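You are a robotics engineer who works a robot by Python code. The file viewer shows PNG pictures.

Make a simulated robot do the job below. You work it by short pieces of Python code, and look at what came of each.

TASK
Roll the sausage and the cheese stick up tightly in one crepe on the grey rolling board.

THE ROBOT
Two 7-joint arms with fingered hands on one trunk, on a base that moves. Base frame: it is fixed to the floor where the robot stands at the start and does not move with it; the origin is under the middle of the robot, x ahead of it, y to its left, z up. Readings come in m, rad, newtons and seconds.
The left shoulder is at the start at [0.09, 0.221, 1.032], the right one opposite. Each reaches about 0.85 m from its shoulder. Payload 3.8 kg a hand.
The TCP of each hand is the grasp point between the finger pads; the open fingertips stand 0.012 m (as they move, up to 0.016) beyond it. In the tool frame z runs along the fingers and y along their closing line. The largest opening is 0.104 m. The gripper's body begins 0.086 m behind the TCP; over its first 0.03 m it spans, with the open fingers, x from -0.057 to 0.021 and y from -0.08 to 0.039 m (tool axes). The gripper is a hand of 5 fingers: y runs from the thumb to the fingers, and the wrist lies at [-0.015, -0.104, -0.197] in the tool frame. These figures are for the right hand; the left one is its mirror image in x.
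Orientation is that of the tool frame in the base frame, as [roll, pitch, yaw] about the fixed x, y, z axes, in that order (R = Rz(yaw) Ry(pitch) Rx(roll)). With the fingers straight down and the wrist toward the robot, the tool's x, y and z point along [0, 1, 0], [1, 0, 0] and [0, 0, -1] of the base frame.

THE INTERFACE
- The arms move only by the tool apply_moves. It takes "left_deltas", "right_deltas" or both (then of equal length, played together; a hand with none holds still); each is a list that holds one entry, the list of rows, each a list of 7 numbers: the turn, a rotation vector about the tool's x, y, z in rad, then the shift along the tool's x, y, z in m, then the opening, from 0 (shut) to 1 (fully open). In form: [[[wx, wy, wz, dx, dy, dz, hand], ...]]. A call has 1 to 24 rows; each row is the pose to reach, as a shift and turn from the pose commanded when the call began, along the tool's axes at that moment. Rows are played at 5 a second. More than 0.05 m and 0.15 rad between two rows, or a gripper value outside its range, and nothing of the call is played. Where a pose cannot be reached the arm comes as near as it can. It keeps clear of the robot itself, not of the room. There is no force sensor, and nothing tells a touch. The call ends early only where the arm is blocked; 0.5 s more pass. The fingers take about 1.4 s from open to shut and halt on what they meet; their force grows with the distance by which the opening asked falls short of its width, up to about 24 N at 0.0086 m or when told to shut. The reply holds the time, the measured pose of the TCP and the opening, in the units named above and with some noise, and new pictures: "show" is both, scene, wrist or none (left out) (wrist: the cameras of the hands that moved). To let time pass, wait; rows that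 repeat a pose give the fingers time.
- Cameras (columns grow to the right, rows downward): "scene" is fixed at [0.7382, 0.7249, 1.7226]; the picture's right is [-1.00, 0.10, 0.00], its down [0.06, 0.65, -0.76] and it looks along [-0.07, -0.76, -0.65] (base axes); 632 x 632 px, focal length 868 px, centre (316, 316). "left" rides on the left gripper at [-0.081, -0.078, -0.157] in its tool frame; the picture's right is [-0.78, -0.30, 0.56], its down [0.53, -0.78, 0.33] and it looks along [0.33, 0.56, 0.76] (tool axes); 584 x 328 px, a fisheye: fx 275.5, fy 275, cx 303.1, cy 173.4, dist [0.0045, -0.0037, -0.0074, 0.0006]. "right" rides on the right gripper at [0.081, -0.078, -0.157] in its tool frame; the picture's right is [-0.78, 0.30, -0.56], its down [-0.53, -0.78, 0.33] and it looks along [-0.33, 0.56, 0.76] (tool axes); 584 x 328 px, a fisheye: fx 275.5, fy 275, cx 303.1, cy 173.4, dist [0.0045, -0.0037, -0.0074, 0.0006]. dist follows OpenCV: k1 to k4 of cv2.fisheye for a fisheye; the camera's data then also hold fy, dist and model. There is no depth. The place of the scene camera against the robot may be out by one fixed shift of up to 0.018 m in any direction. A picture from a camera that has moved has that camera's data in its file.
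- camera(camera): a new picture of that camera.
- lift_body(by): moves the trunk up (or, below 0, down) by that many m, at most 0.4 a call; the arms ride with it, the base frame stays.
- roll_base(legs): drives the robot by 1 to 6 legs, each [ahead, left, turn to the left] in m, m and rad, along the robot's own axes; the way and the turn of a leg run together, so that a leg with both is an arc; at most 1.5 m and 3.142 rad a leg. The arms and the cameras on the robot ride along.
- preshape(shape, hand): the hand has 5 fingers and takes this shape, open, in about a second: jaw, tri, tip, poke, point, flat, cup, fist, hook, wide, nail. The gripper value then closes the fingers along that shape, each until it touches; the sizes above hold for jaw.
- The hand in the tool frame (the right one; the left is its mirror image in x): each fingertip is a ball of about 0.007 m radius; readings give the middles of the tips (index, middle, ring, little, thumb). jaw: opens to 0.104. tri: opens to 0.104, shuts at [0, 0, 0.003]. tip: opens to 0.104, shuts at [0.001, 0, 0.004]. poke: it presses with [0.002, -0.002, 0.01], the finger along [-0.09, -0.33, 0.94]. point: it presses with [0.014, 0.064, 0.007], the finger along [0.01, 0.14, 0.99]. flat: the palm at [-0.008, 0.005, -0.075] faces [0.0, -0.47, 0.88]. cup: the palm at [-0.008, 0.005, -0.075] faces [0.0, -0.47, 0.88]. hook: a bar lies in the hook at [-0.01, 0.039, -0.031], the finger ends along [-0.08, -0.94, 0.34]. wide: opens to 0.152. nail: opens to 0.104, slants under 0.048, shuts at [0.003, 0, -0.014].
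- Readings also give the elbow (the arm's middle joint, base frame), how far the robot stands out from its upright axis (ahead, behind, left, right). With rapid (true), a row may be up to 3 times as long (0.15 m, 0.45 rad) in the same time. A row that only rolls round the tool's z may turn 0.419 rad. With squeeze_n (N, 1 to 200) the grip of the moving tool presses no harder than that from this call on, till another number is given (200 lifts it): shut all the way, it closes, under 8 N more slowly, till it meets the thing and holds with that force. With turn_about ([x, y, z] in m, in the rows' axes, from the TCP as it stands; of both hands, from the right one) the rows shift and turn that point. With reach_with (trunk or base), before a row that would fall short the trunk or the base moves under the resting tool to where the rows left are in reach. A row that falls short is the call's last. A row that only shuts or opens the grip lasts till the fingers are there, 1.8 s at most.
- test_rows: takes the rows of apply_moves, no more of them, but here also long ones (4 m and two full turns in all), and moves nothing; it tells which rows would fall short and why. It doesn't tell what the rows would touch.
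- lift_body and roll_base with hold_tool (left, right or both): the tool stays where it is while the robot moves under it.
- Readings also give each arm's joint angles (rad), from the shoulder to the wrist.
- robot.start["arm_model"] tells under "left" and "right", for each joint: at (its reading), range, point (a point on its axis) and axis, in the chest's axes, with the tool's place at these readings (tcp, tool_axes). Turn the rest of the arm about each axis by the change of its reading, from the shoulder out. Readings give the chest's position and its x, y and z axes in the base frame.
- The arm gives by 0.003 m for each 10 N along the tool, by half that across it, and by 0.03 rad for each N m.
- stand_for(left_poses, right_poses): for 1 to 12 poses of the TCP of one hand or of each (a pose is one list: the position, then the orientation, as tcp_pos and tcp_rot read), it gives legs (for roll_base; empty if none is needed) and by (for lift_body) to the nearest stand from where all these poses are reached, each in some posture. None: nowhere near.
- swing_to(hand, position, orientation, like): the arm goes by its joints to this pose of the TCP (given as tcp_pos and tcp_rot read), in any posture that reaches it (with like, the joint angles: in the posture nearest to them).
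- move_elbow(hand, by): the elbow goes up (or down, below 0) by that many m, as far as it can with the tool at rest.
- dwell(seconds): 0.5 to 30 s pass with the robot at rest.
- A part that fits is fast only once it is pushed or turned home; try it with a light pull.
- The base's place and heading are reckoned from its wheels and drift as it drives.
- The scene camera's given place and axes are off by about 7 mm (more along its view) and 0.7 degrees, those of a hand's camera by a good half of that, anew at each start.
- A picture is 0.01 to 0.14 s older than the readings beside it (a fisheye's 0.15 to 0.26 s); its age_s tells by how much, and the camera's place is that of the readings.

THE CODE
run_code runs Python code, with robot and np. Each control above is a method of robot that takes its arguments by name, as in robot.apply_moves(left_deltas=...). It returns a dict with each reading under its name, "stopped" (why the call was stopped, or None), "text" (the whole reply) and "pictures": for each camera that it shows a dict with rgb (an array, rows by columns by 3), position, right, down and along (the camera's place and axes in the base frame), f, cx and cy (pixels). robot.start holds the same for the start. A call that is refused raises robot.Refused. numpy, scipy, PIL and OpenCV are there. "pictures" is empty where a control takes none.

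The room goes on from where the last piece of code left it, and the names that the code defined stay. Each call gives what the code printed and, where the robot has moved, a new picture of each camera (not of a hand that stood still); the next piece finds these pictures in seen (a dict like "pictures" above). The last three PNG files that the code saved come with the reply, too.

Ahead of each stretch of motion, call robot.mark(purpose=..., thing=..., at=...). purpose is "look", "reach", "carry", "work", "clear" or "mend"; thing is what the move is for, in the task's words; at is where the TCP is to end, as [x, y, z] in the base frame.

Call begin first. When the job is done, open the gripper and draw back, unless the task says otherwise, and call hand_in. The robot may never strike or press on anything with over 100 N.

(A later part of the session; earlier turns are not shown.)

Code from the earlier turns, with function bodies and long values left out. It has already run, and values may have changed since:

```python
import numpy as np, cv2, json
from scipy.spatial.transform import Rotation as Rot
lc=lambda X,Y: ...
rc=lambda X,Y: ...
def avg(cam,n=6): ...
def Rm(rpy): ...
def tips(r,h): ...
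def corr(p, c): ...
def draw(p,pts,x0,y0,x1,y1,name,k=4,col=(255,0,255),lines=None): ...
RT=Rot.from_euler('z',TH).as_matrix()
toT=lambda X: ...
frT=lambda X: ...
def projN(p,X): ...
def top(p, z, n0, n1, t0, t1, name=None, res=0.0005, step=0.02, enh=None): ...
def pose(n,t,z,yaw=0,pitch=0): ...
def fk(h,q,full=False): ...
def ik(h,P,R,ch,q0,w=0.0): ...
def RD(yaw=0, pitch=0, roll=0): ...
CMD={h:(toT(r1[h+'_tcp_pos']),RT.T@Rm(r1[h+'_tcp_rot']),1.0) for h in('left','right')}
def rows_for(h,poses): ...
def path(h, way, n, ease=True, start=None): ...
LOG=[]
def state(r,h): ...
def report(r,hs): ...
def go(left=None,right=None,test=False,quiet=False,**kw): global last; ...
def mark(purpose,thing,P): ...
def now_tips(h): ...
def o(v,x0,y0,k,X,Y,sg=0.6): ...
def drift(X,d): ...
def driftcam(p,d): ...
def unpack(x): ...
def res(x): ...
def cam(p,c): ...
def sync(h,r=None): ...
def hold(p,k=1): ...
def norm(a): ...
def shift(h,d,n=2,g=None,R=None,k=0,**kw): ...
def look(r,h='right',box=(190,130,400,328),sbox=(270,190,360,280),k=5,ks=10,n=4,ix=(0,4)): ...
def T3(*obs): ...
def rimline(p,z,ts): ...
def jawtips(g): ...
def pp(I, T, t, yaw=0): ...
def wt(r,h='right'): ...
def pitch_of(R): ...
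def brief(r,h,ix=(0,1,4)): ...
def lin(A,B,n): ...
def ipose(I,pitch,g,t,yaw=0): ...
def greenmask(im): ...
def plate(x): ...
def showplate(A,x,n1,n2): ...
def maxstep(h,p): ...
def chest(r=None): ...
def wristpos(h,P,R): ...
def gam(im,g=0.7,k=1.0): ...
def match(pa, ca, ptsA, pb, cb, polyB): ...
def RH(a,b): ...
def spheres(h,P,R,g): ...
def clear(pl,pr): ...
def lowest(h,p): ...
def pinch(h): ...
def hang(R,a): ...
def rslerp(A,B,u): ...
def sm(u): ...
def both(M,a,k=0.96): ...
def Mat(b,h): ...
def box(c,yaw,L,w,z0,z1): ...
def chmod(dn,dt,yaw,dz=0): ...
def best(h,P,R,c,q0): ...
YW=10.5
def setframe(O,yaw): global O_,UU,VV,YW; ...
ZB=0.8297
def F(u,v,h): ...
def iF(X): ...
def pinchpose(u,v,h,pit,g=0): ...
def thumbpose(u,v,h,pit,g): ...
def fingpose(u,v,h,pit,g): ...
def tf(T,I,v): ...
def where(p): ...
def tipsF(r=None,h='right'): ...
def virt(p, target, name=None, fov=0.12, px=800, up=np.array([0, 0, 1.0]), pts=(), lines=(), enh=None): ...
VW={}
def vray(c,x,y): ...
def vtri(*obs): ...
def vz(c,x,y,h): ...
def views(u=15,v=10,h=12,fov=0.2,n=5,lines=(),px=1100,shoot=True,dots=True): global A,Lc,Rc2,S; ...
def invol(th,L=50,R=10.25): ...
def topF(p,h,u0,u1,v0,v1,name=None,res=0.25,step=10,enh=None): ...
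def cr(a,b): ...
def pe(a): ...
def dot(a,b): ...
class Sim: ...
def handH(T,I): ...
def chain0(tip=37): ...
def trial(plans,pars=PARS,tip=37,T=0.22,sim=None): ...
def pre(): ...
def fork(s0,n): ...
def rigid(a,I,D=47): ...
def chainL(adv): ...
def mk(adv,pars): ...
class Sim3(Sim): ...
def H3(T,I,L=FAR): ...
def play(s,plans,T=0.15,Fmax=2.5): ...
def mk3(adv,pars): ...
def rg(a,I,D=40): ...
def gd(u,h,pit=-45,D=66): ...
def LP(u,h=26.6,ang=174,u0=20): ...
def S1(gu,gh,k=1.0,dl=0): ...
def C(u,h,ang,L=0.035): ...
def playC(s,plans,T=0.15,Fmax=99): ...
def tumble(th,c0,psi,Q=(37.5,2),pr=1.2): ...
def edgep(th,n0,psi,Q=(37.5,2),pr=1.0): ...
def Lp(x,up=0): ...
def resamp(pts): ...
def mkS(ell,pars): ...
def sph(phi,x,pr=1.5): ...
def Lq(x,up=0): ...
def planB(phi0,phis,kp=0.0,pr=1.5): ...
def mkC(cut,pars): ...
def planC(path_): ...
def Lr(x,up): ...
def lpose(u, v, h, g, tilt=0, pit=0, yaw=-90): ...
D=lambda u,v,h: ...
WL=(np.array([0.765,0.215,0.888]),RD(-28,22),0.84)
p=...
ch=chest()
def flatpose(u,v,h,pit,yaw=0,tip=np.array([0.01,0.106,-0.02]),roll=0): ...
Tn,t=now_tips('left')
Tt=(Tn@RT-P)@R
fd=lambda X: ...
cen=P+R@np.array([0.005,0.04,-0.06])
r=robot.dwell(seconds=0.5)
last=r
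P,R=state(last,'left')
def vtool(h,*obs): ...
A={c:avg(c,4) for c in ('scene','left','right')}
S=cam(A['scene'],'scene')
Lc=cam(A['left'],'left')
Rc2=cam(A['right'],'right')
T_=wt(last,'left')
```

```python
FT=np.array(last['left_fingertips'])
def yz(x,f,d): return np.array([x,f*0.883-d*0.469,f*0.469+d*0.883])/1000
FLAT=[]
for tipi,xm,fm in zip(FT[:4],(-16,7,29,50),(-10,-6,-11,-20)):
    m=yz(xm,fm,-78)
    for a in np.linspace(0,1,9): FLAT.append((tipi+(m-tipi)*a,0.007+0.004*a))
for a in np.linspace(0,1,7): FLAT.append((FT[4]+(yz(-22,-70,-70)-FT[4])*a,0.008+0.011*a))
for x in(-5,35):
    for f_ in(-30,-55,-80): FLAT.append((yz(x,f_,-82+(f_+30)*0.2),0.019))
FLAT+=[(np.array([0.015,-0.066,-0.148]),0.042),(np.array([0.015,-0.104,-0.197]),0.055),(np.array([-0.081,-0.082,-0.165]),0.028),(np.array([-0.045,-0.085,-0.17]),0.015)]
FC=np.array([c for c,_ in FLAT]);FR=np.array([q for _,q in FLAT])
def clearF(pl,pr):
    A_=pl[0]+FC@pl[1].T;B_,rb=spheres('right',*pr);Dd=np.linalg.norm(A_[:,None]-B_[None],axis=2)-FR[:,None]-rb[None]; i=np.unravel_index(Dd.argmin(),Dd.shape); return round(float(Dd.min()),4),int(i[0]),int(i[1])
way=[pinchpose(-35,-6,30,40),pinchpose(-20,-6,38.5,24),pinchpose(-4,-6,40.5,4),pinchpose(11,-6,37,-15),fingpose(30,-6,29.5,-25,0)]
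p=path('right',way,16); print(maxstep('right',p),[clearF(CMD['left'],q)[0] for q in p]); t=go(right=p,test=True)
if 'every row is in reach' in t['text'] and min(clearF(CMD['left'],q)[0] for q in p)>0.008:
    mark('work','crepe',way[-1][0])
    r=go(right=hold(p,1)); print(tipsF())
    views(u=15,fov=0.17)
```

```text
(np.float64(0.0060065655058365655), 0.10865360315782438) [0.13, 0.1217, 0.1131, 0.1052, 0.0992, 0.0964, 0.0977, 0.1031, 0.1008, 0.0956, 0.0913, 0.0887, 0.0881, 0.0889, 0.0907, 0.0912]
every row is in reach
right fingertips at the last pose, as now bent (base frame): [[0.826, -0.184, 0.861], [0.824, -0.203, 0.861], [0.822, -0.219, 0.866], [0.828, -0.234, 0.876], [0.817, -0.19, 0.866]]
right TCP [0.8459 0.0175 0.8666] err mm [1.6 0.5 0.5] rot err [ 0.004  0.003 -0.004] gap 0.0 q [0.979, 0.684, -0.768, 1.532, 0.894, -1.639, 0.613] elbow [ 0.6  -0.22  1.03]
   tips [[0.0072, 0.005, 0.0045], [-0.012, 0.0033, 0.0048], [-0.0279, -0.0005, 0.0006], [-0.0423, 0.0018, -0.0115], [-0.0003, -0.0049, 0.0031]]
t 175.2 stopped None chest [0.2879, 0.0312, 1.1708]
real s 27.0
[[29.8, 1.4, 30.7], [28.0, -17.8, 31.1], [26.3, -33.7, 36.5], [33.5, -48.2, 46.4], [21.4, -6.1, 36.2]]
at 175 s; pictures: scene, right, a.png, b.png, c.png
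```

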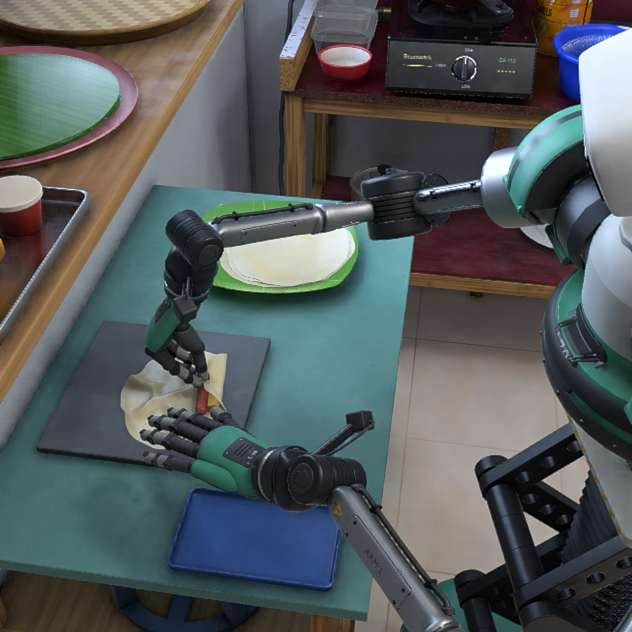

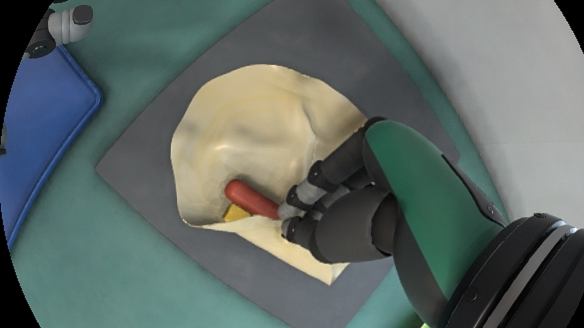

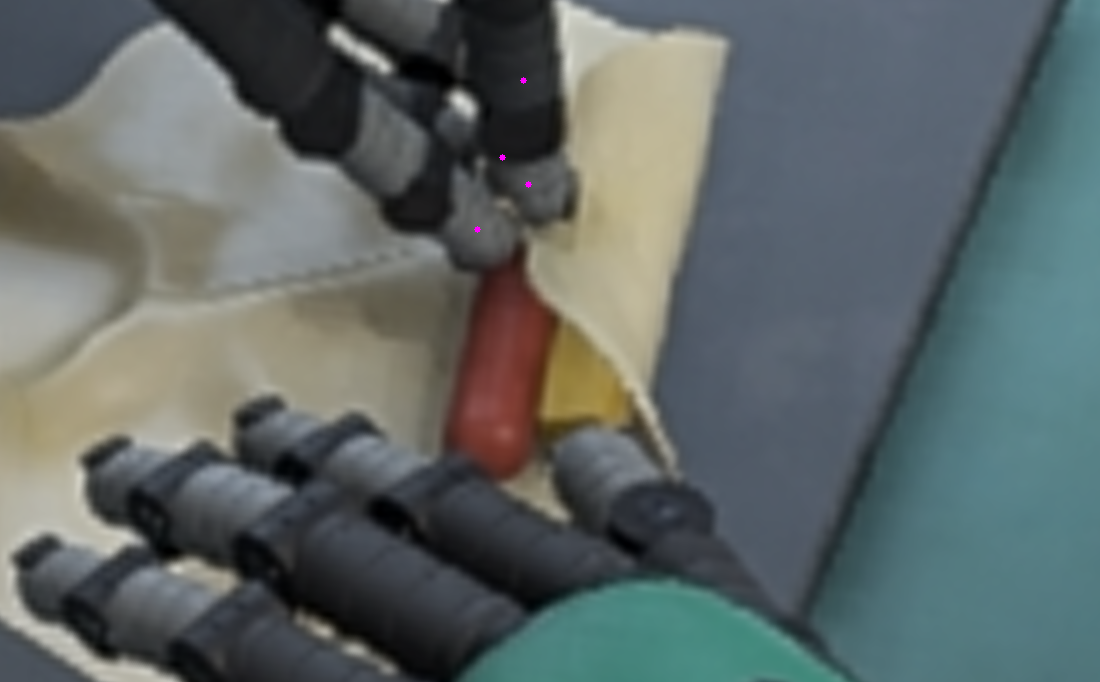

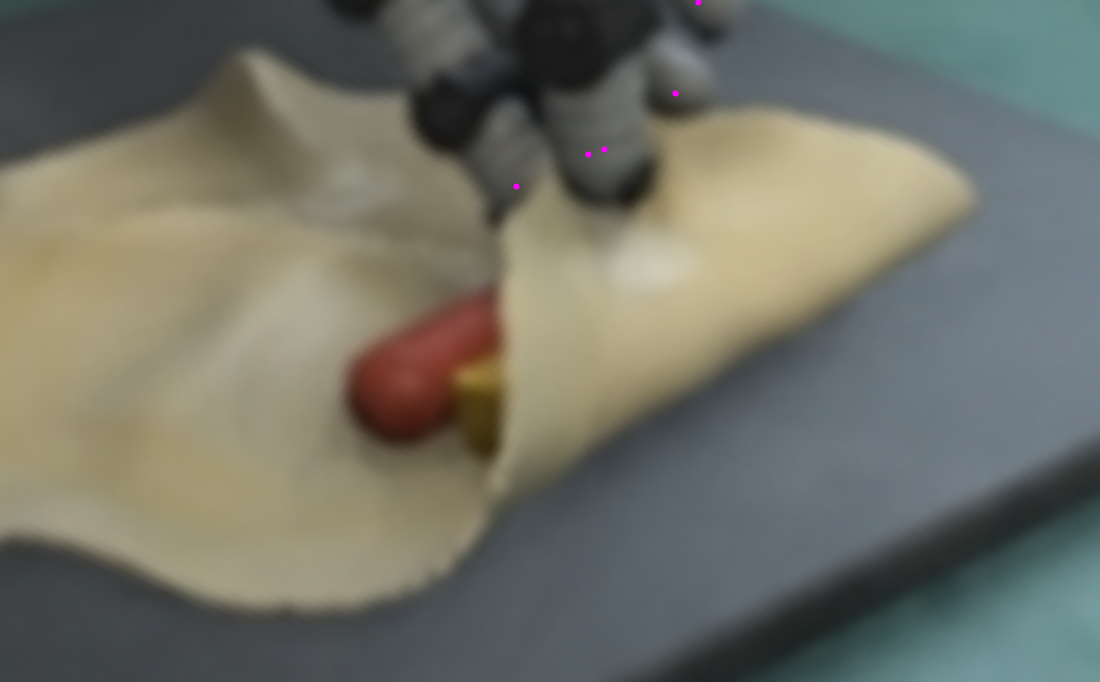

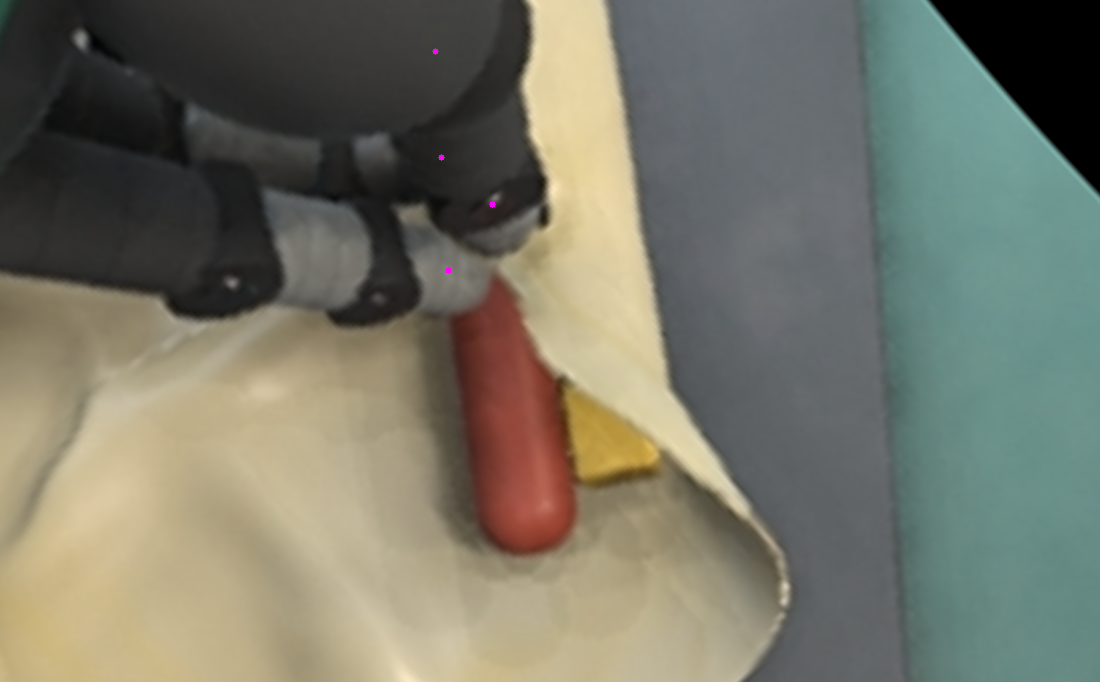

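```python
def rpose(u,v,h,pit,g,yaw=0,roll=0,which='T'):
    R=RD(YW+yaw,pit,roll); a,b=jawtips(g); q=b if which=='T' else a; return (F(u,v,h)-R@np.array([0,q[0],q[1]]),R,g)
way=[rpose(27,-7.5,33,-25,0,-3),rpose(34,-9,28.5,-25,0,-6)]
p=path('right',way,5); print(maxstep('right',p))
mark('work','crepe',way[-1][0])
r=go(right=hold(p,2)); print(tipsF())
views(u=20,fov=0.17)
```

```text
(np.float64(0.005053535964866132), 0.028364502444568708)
right TCP [0.8617 0.0158 0.8576] err mm [ 0.2 -0.5 -0.6] rot err [0.001 0.006 0.001] gap 0.0 q [1.0, 0.646, -0.77, 1.443, 0.855, -1.628, 0.667] elbow [ 0.6  -0.21  1.03]
   tips [[0.0072, 0.005, 0.0045], [-0.0122, 0.0024, 0.0043], [-0.0279, -0.0005, 0.0006], [-0.0423, 0.0018, -0.0115], [-0.0003, -0.0049, 0.0031]]
t 176.8 stopped None chest [0.2874, 0.0312, 1.1708]
real s 12.4
[[45.7, -3.5, 21.7], [41.4, -22.5, 23.0], [38.8, -38.0, 27.5], [44.5, -53.1, 37.5], [36.6, -10.1, 27.2]]
at 177 s; pictures: scene, right, a.png, b.png, c.png
```

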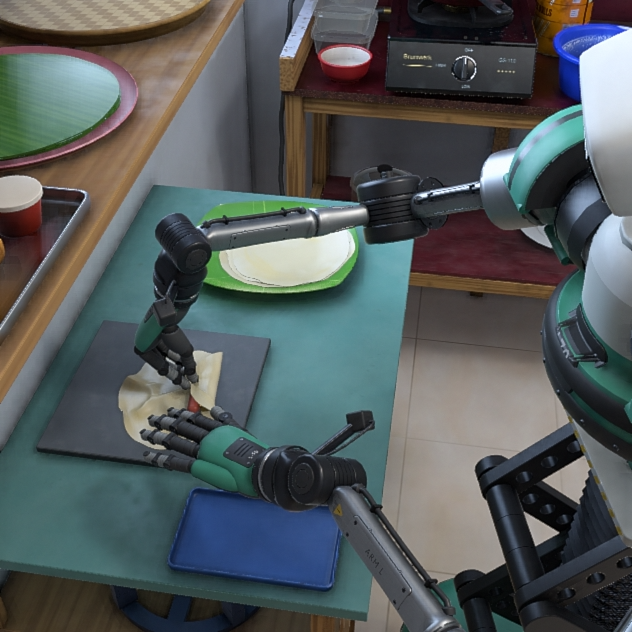

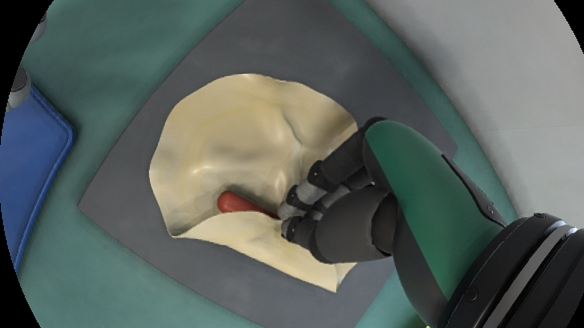

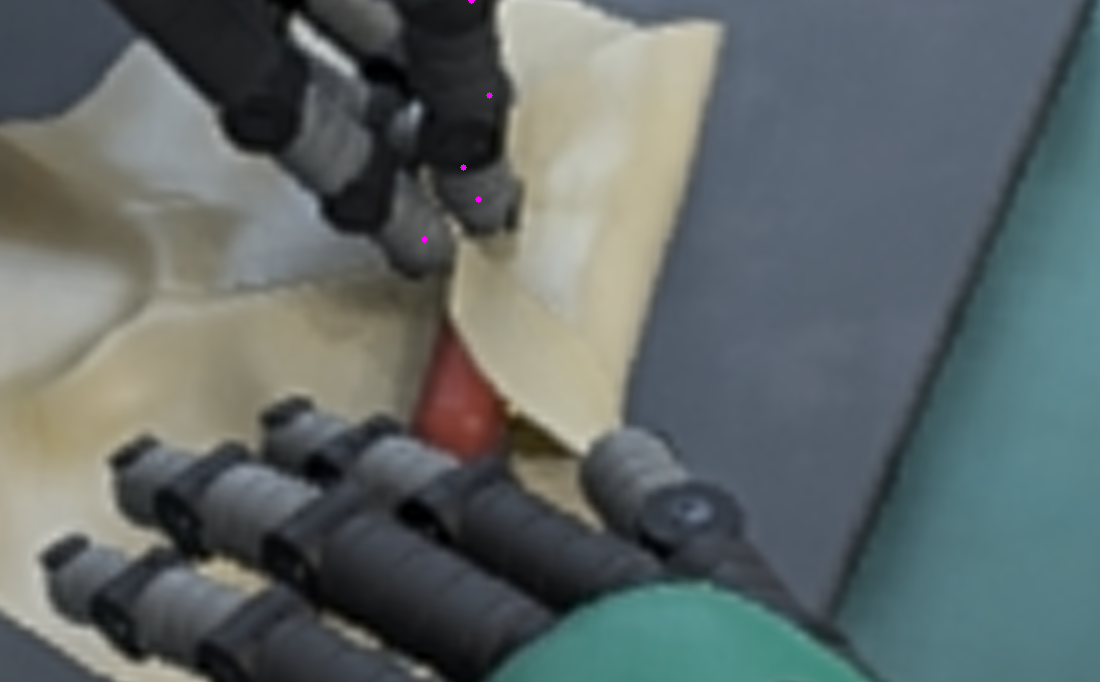

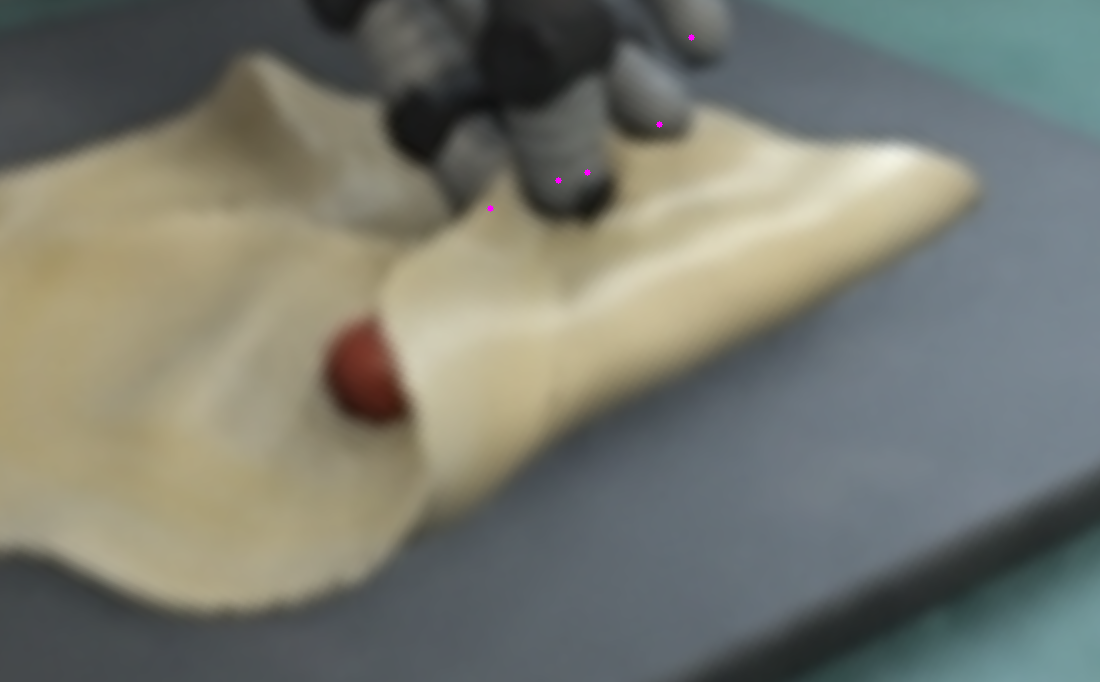

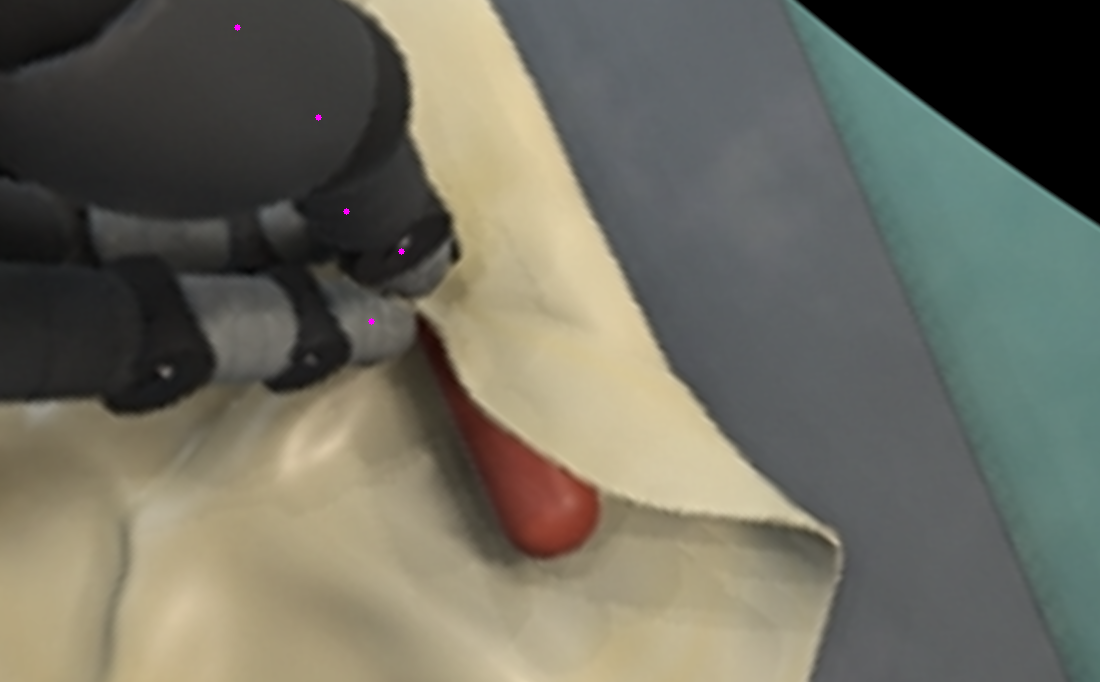

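```python
print('saus L cap',vtri(('l',378,372),('r',547,506)),vz('r',547,506,11),vz('l',378,372,11))
print('saus front silhouette',vz('r',505,520,11),vz('r',420,325,11),vz('s',415,410,11),vz('s',447,322,11))
topF(Rc2,20,-20,100,-100,100,'a.png',res=0.17); topF(Rc2,11,-20,100,-100,100,'b.png',res=0.17); topF(S,20,-20,100,-100,100,'c.png',res=0.17);
```

```text
saus L cap (array([33.1, 34.6, 11.7]), [0.3, 0.3]) [33.2 34.7 11. ] [33.9 33.4 11. ]
saus front silhouette [40.3 33.7 11. ] [38.4 -3.  11. ] [42.1 30.4 11. ] [39.9  6.9 11. ]
at 177 s; pictures: a.png, b.png, c.png
```

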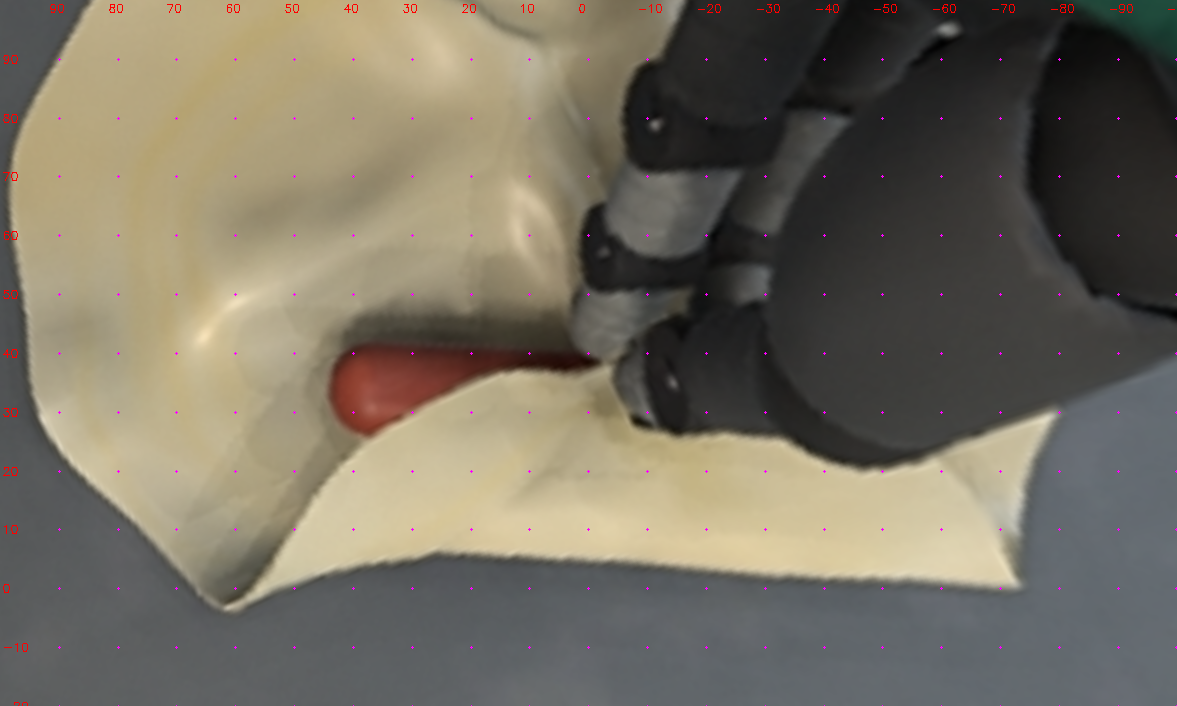

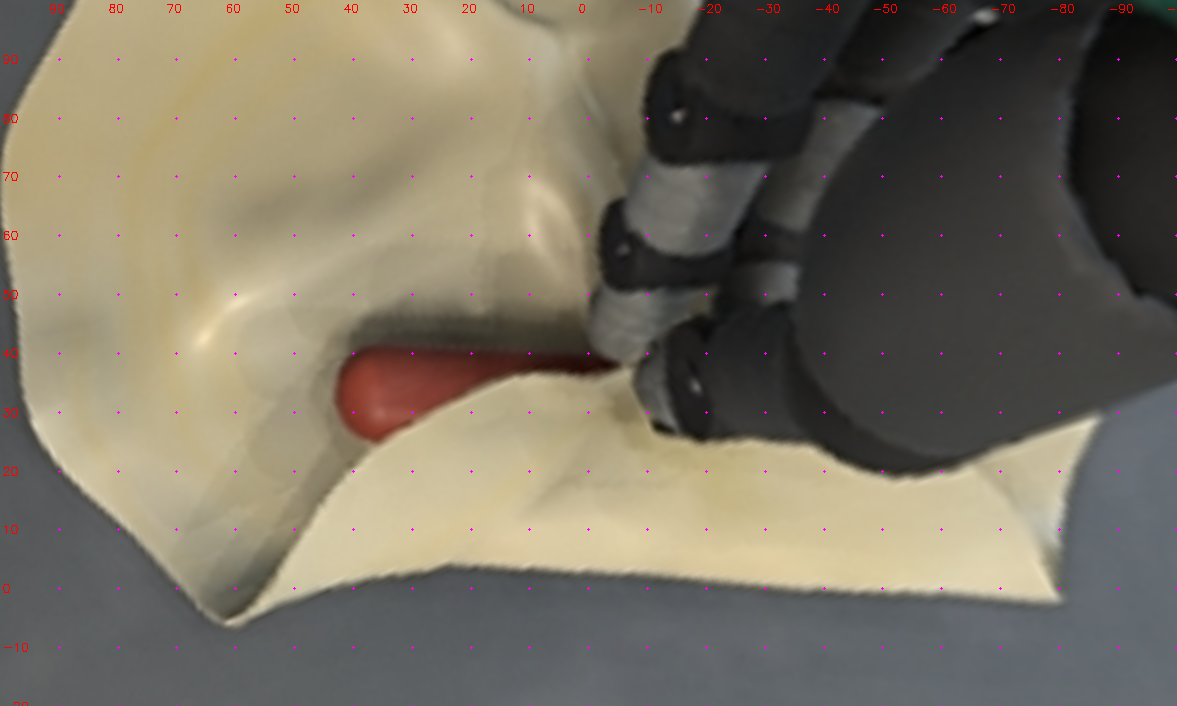

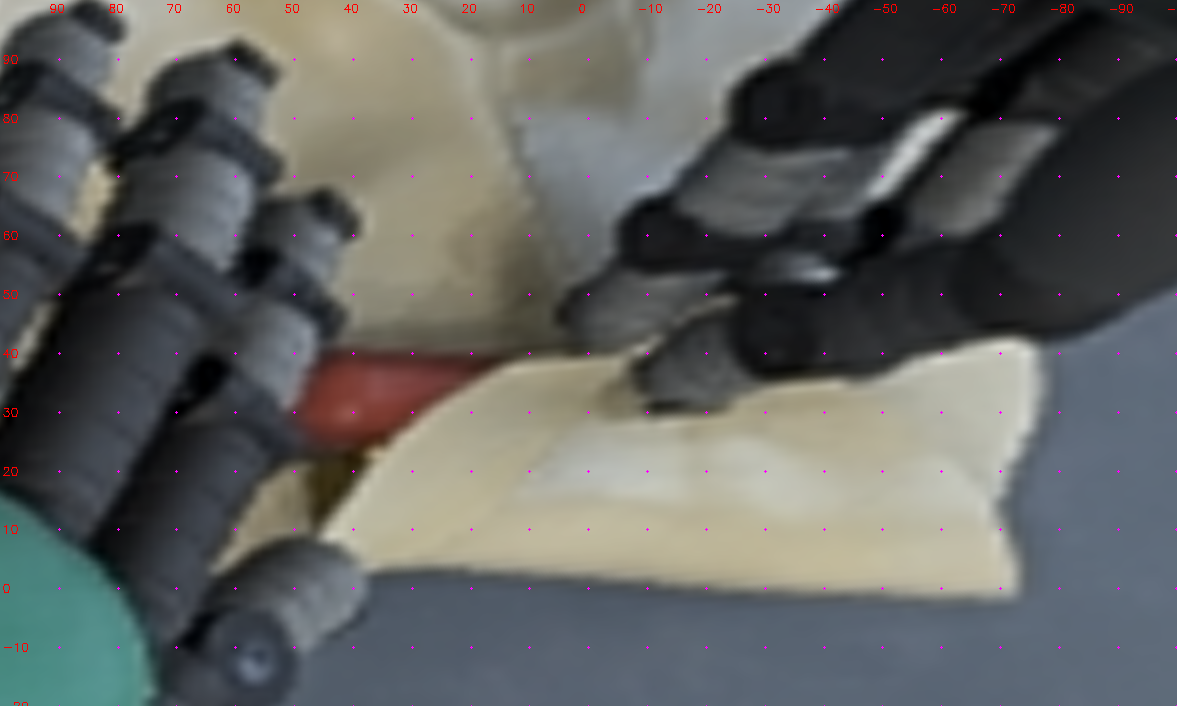

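```python
Oold=(O_.copy(),YW); setframe(F(30.3,0,0),7.5); print(O_,tipsF())
MT=np.array([0.0102,0.1062,-0.0188])
def LF(u,v,h,pit=26,yaw=-6,roll=0): R=RD(YW+yaw,pit,roll); return (F(u,v,h)-R@MT,R,1.0)
print(iF(CMD['left'][0]+CMD['left'][1]@MT))
way=[LF(-8,75,80,23,-22),LF(-22,18,52,25,-9),LF(-4,5,36.5)]
p=path('left',way,15); print(maxstep('left',p),[clearF(q,CMD['right']) for q in p]); t=go(left=p,test=True)
q=p[-1]; C_=q[0]+FC@q[1].T; print(np.round((C_[:,2]-FR-ZB)*1000)); print([iF(q[0]+q[1]@x) for x in FT])
if 'every row is in reach' in t['text'] and min(clearF(q,CMD['right'])[0] for q in p)>0.001:
    mark('reach','crepe',LF(-2,4,27.3)[0])
    r=go(left=hold(p,2)); print(tipsF(h='left'))
```

```text
[0.848  0.0238 0.    ] [[15.5, -2.6, 21.7], [12.3, -21.9, 23.0], [10.4, -37.5, 27.5], [17.0, -52.3, 37.5], [6.8, -9.7, 27.2]]
[ 23.  155.6 115.5]
(np.float64(0.02235707043036303), 0.055827782287915566) [(0.0848, 0, 20), (0.0837, 0, 20), (0.0832, 0, 20), (0.0842, 0, 20), (0.0843, 0, 19), (0.0718, 0, 18), (0.0576, 0, 18), (0.0443, 0, 18), (0.0327, 0, 18), (0.0259, 0, 18), (0.0225, 0, 17), (0.0175, 9, 17), (0.0103, 9, 17), (0.0041, 9, 17), (0.0024, 9, 17)]
every row is in reach
left fingertips at the last pose, as now bent (base frame): [[0.81, -0.199, 0.868], [0.826, -0.18, 0.867], [0.822, -0.155, 0.868], [0.8, -0.129, 0.865], [0.76, -0.218, 0.871]]
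[30. 31. 32. 34. 35. 36. 38. 39. 40. 30. 31. 32. 34. 35. 36. 38. 39. 40. 30. 31. 33. 34. 35. 37. 38. 39. 40. 27. 29. 31. 32. 34. 36. 37. 39. 41. 31. 30. 29.
 29. 28. 27. 26. 37. 43. 49. 37. 43. 49. 35. 50. 57. 74.]
[array([-17.6, -15.9,  36.5]), array([-4. ,  5. , 36.5]), array([-11.2,  29.4,  37.1]), array([-35.4,  51.8,  34.4]), array([-66.2, -40.3,  39. ])]
left TCP [0.7572 0.0139 0.8031] err mm [ 0.8 -1.9  0.4] rot err [-0.005  0.003  0.008] gap 0.0 q [0.829, -0.061, -1.485, 1.482, -0.368, -1.316, 1.401] elbow [0.45 0.33 0.95]
   tips [[-0.012, 0.096, -0.0238], [0.0102, 0.1062, -0.0188], [0.0337, 0.0977, -0.0236], [0.0535, 0.0728, -0.0327], [-0.0423, 0.0574, -0.0466]]
t 180.3 stopped None chest [0.2878, 0.0312, 1.1702]
real s 31.8
[[-16.7, -16.9, 36.7], [-3.3, 4.1, 36.5], [-10.7, 28.4, 37.0], [-35.0, 50.6, 34.3], [-64.1, -42.8, 40.6]]
at 180 s; pictures: scene, left
```

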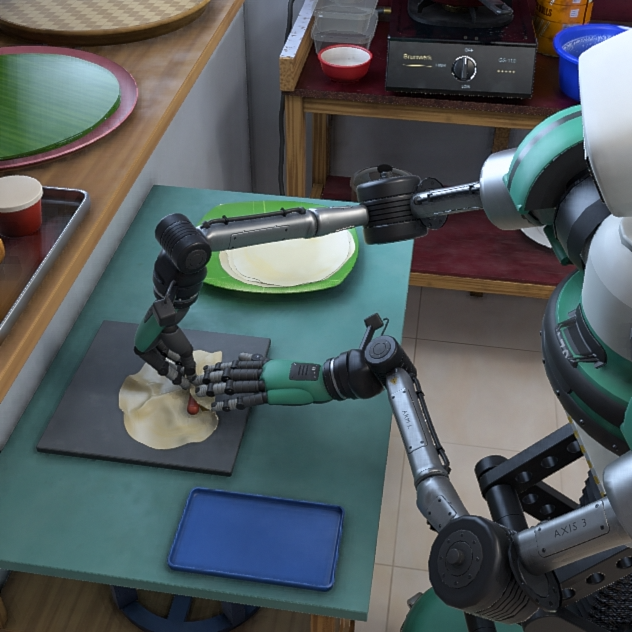

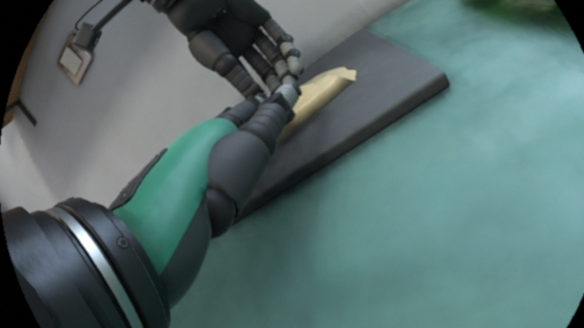

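```python
p=path('left',[LF(-2,4.5,27.3)],3,ease=False)
r=go(left=hold(p,2)); print(tipsF(h='left'),fd(np.array(r['left_fingertips']))[:,2]); print(tipsF())
def views2(u=5,v=0,h=15,fov=0.13,n=5,cams='slr',px=1100,enh=None):
    global A,S,Lc,Rc2
    nm={'s':'scene','l':'left','r':'right'}
    A={nm[c]:avg(nm[c],n) for c in cams}
    pts=list(wt(last,'right')[[0,1,4]])+list(wt(last,'left')[:3])
    for c,f_ in zip(cams,('a.png','b.png','c.png')):
        p_=cam(A[nm[c]],nm[c]); globals()[{'s':'S','l':'Lc','r':'Rc2'}[c]]=p_
        _,VW[c]=virt(p_,F(u,v,h),f_,fov=fov*(1.2 if c!='r' else 1),px=px,pts=pts,enh=enh)
views2(fov=0.16)
```

```text
left TCP [0.7606 0.0133 0.7948] err mm [ 2.1 -2.2  1.3] rot err [-0.005  0.001  0.006] gap 0.0 q [0.864, -0.066, -1.531, 1.445, -0.342, -1.304, 1.454] elbow [0.46 0.32 0.95]
   tips [[-0.012, 0.096, -0.0238], [0.0104, 0.1066, -0.0202], [0.0337, 0.0977, -0.0236], [0.0535, 0.0728, -0.0327], [-0.0423, 0.0574, -0.0466]]
t 181.5 stopped None chest [0.2877, 0.0312, 1.1703]
real s 8.1
[[-13.6, -18.1, 28.5], [-0.4, 3.1, 29.8], [-7.5, 27.2, 28.9], [-31.8, 49.5, 26.1], [-61.1, -43.9, 32.3]] [-66.  -67.8 -66.7 -63.  -68.1]
[[15.0, -3.5, 20.6], [12.6, -22.2, 22.7], [10.8, -37.8, 27.2], [17.3, -52.6, 37.2], [7.2, -10.0, 26.9]]
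at 182 s; pictures: scene, left, a.png, b.png, c.png
```

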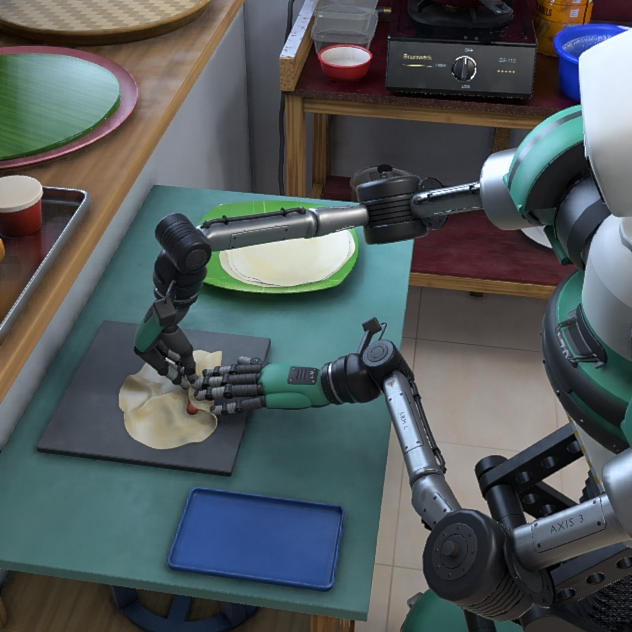

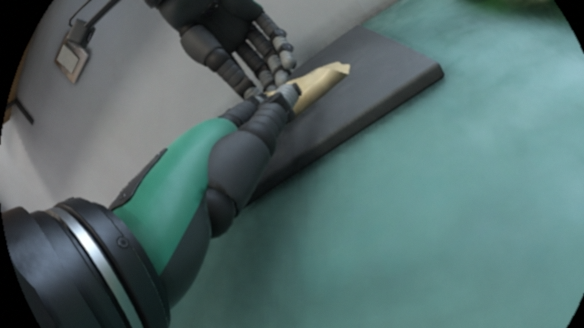

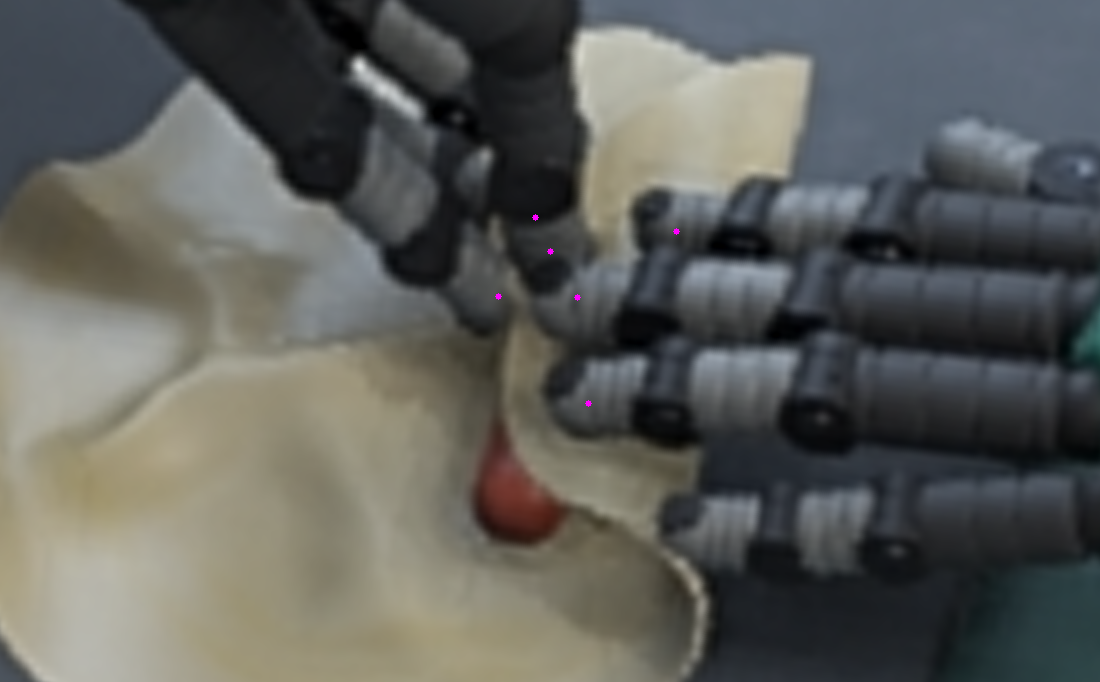

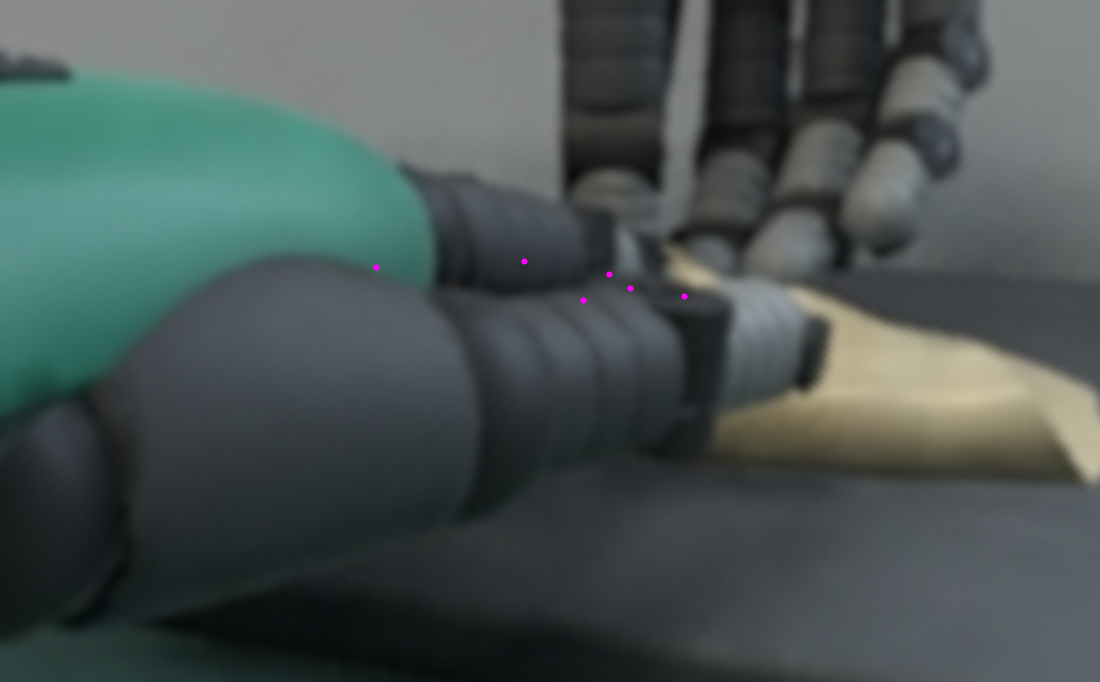

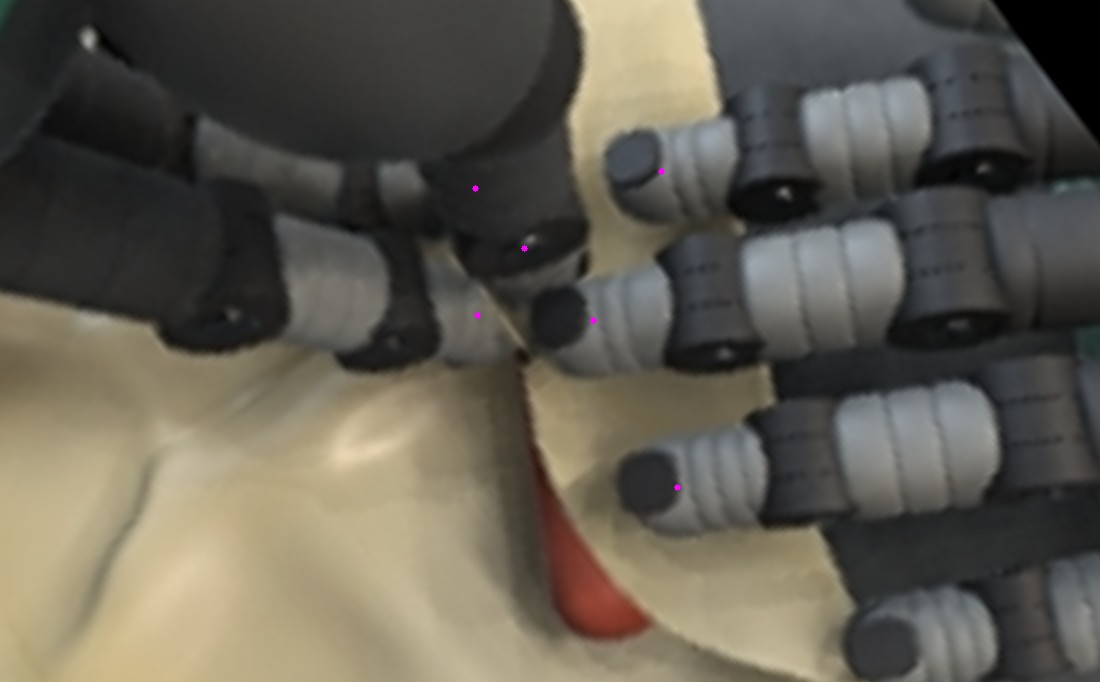

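```python
print('saus L cap',vtri(('s',520,497),('r',600,585)),vz('s',520,497,11.3))
def RM(u,v,h,pit,g,yaw=0,be=5):
    R=RD(YW+yaw,pit)@Rot.from_euler('y',be,degrees=True).as_matrix(); return (F(u,v,h)-R@np.array([-0.011,0.007+0.052*g,0.004]),R,g)
P,R,g=CMD['right']
p1=[(P+D(1.5,0,1),R,0.09)]*2
way=[RM(35,-21,24,-24,0.15,-3,1),RM(45,-20,31,-27,0.3,-1,3),RM(33,-19,35,-36,0.5,0,5)]
p2=path('right',way,9,start=p1[-1]); p=p1+p2
for q in p: print(where(q),clearF(CMD['left'],q))
t=go(right=p,test=True); print(maxstep('right',p))
```

```text
saus L cap (array([ 2.9, 35.4, 11.8]), [0.4, 0.4]) [ 2.7 34.7 11.3]
(array([ 1.4, -8.6, 31.5]), array([22.6, -9.7, 20.6]), np.float64(-25.0), 0.09) (-0.0007, 9, 16)
(array([ 1.4, -8.6, 31.5]), array([22.6, -9.7, 20.6]), np.float64(-25.0), 0.09) (-0.0007, 9, 16)
(array([ 5.8, -8.7, 33.9]), array([29.7, -9.9, 21.9]), np.float64(-24.5), np.float64(0.118)) (0.0018, 9, 16)
(array([ 8.3, -8.5, 38.5]), array([36.9, -9.9, 24.5]), np.float64(-24.3), np.float64(0.167)) (0.0053, 9, 16)
(array([ 7. , -8.3, 46.9]), array([42.3, -9.4, 28.8]), np.float64(-25.9), np.float64(0.242)) (0.0105, 9, 16)
(array([ 4.3, -8.3, 54.8]), array([45.7, -9. , 32. ]), np.float64(-27.7), np.float64(0.315)) (0.0165, 9, 16)
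(array([ 0.7, -8.2, 61.3]), array([45.6, -8.8, 34.4]), np.float64(-29.9), np.float64(0.364)) (0.022, 9, 16)
(array([-4.5, -8.1, 67. ]), array([43.5, -8.5, 36. ]), np.float64(-32.0), np.float64(0.41)) (0.0262, 10, 16)
(array([-10.6,  -8. ,  71.3]), array([39.9, -8.2, 36.4]), np.float64(-33.9), np.float64(0.451)) (0.0291, 9, 0)
(array([-16.1,  -8. ,  73.9]), array([36.1, -8.1, 36. ]), np.float64(-35.3), np.float64(0.481)) (0.0254, 9, 0)
(array([-19.9,  -8.1,  75.3]), array([33.3, -8. , 35.5]), np.float64(-36.1), np.float64(0.5)) (0.0225, 9, 0)
every row is in reach
right fingertips at the last pose, as now bent (base frame): [[0.839, -0.187, 0.882], [0.835, -0.206, 0.882], [0.832, -0.222, 0.886], [0.838, -0.239, 0.894], [0.831, -0.194, 0.889]]
(np.float64(0.006622621022691251), 0.03891158374027863)
at 182 s; pictures: scene
```

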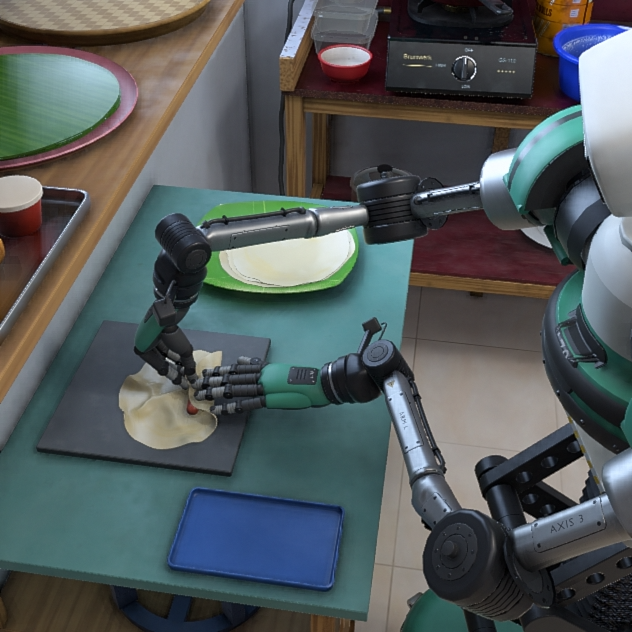

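```python
P,R,g=CMD['right']
p1=[(P+D(1.5,-0.5,0.5),R,0.07),(P+D(2.5,-0.5,1),R,0.07)]
way=[RM(35,-21,24,-24,0.15,-3,1),RM(44,-20,30,-27,0.3,-1,3),RM(34,-19,33,-36,0.5,0,5)]
p2=path('right',way,9,start=p1[-1]); p=p1+p2
mark('reach','crepe',way[-1][0])
r=go(right=hold(p,2)); print(tipsF()); print(tipsF(h='left'))
views2(fov=0.15,u=8)
```

```text
right TCP [0.859  0.0159 0.8864] err mm [-0.3 -1.   0.3] rot err [ 0.002  0.005 -0.002] gap 0.0505 q [1.105, 0.571, -0.728, 1.239, 0.986, -1.772, 0.565] elbow [ 0.62 -0.18  1.04]
   tips [[0.0056, 0.0326, 0.004], [-0.0114, 0.0327, 0.004], [-0.0281, 0.0325, 0.0003], [-0.0428, 0.0352, -0.0117], [0.0001, -0.0335, 0.003]]
t 184.7 stopped None chest [0.2878, 0.0311, 1.1703]
real s 15.6
[[34.1, -3.4, 34.6], [33.2, -20.3, 33.3], [34.4, -37.3, 35.2], [42.8, -53.0, 42.2], [-19.0, -9.0, 74.1]]
[[-13.3, -18.0, 28.1], [-1.1, 4.0, 28.4], [-7.2, 27.3, 28.4], [-30.4, 50.6, 26.8], [-60.7, -43.7, 32.0]]
at 185 s; pictures: scene, right, a.png, b.png, c.png
```

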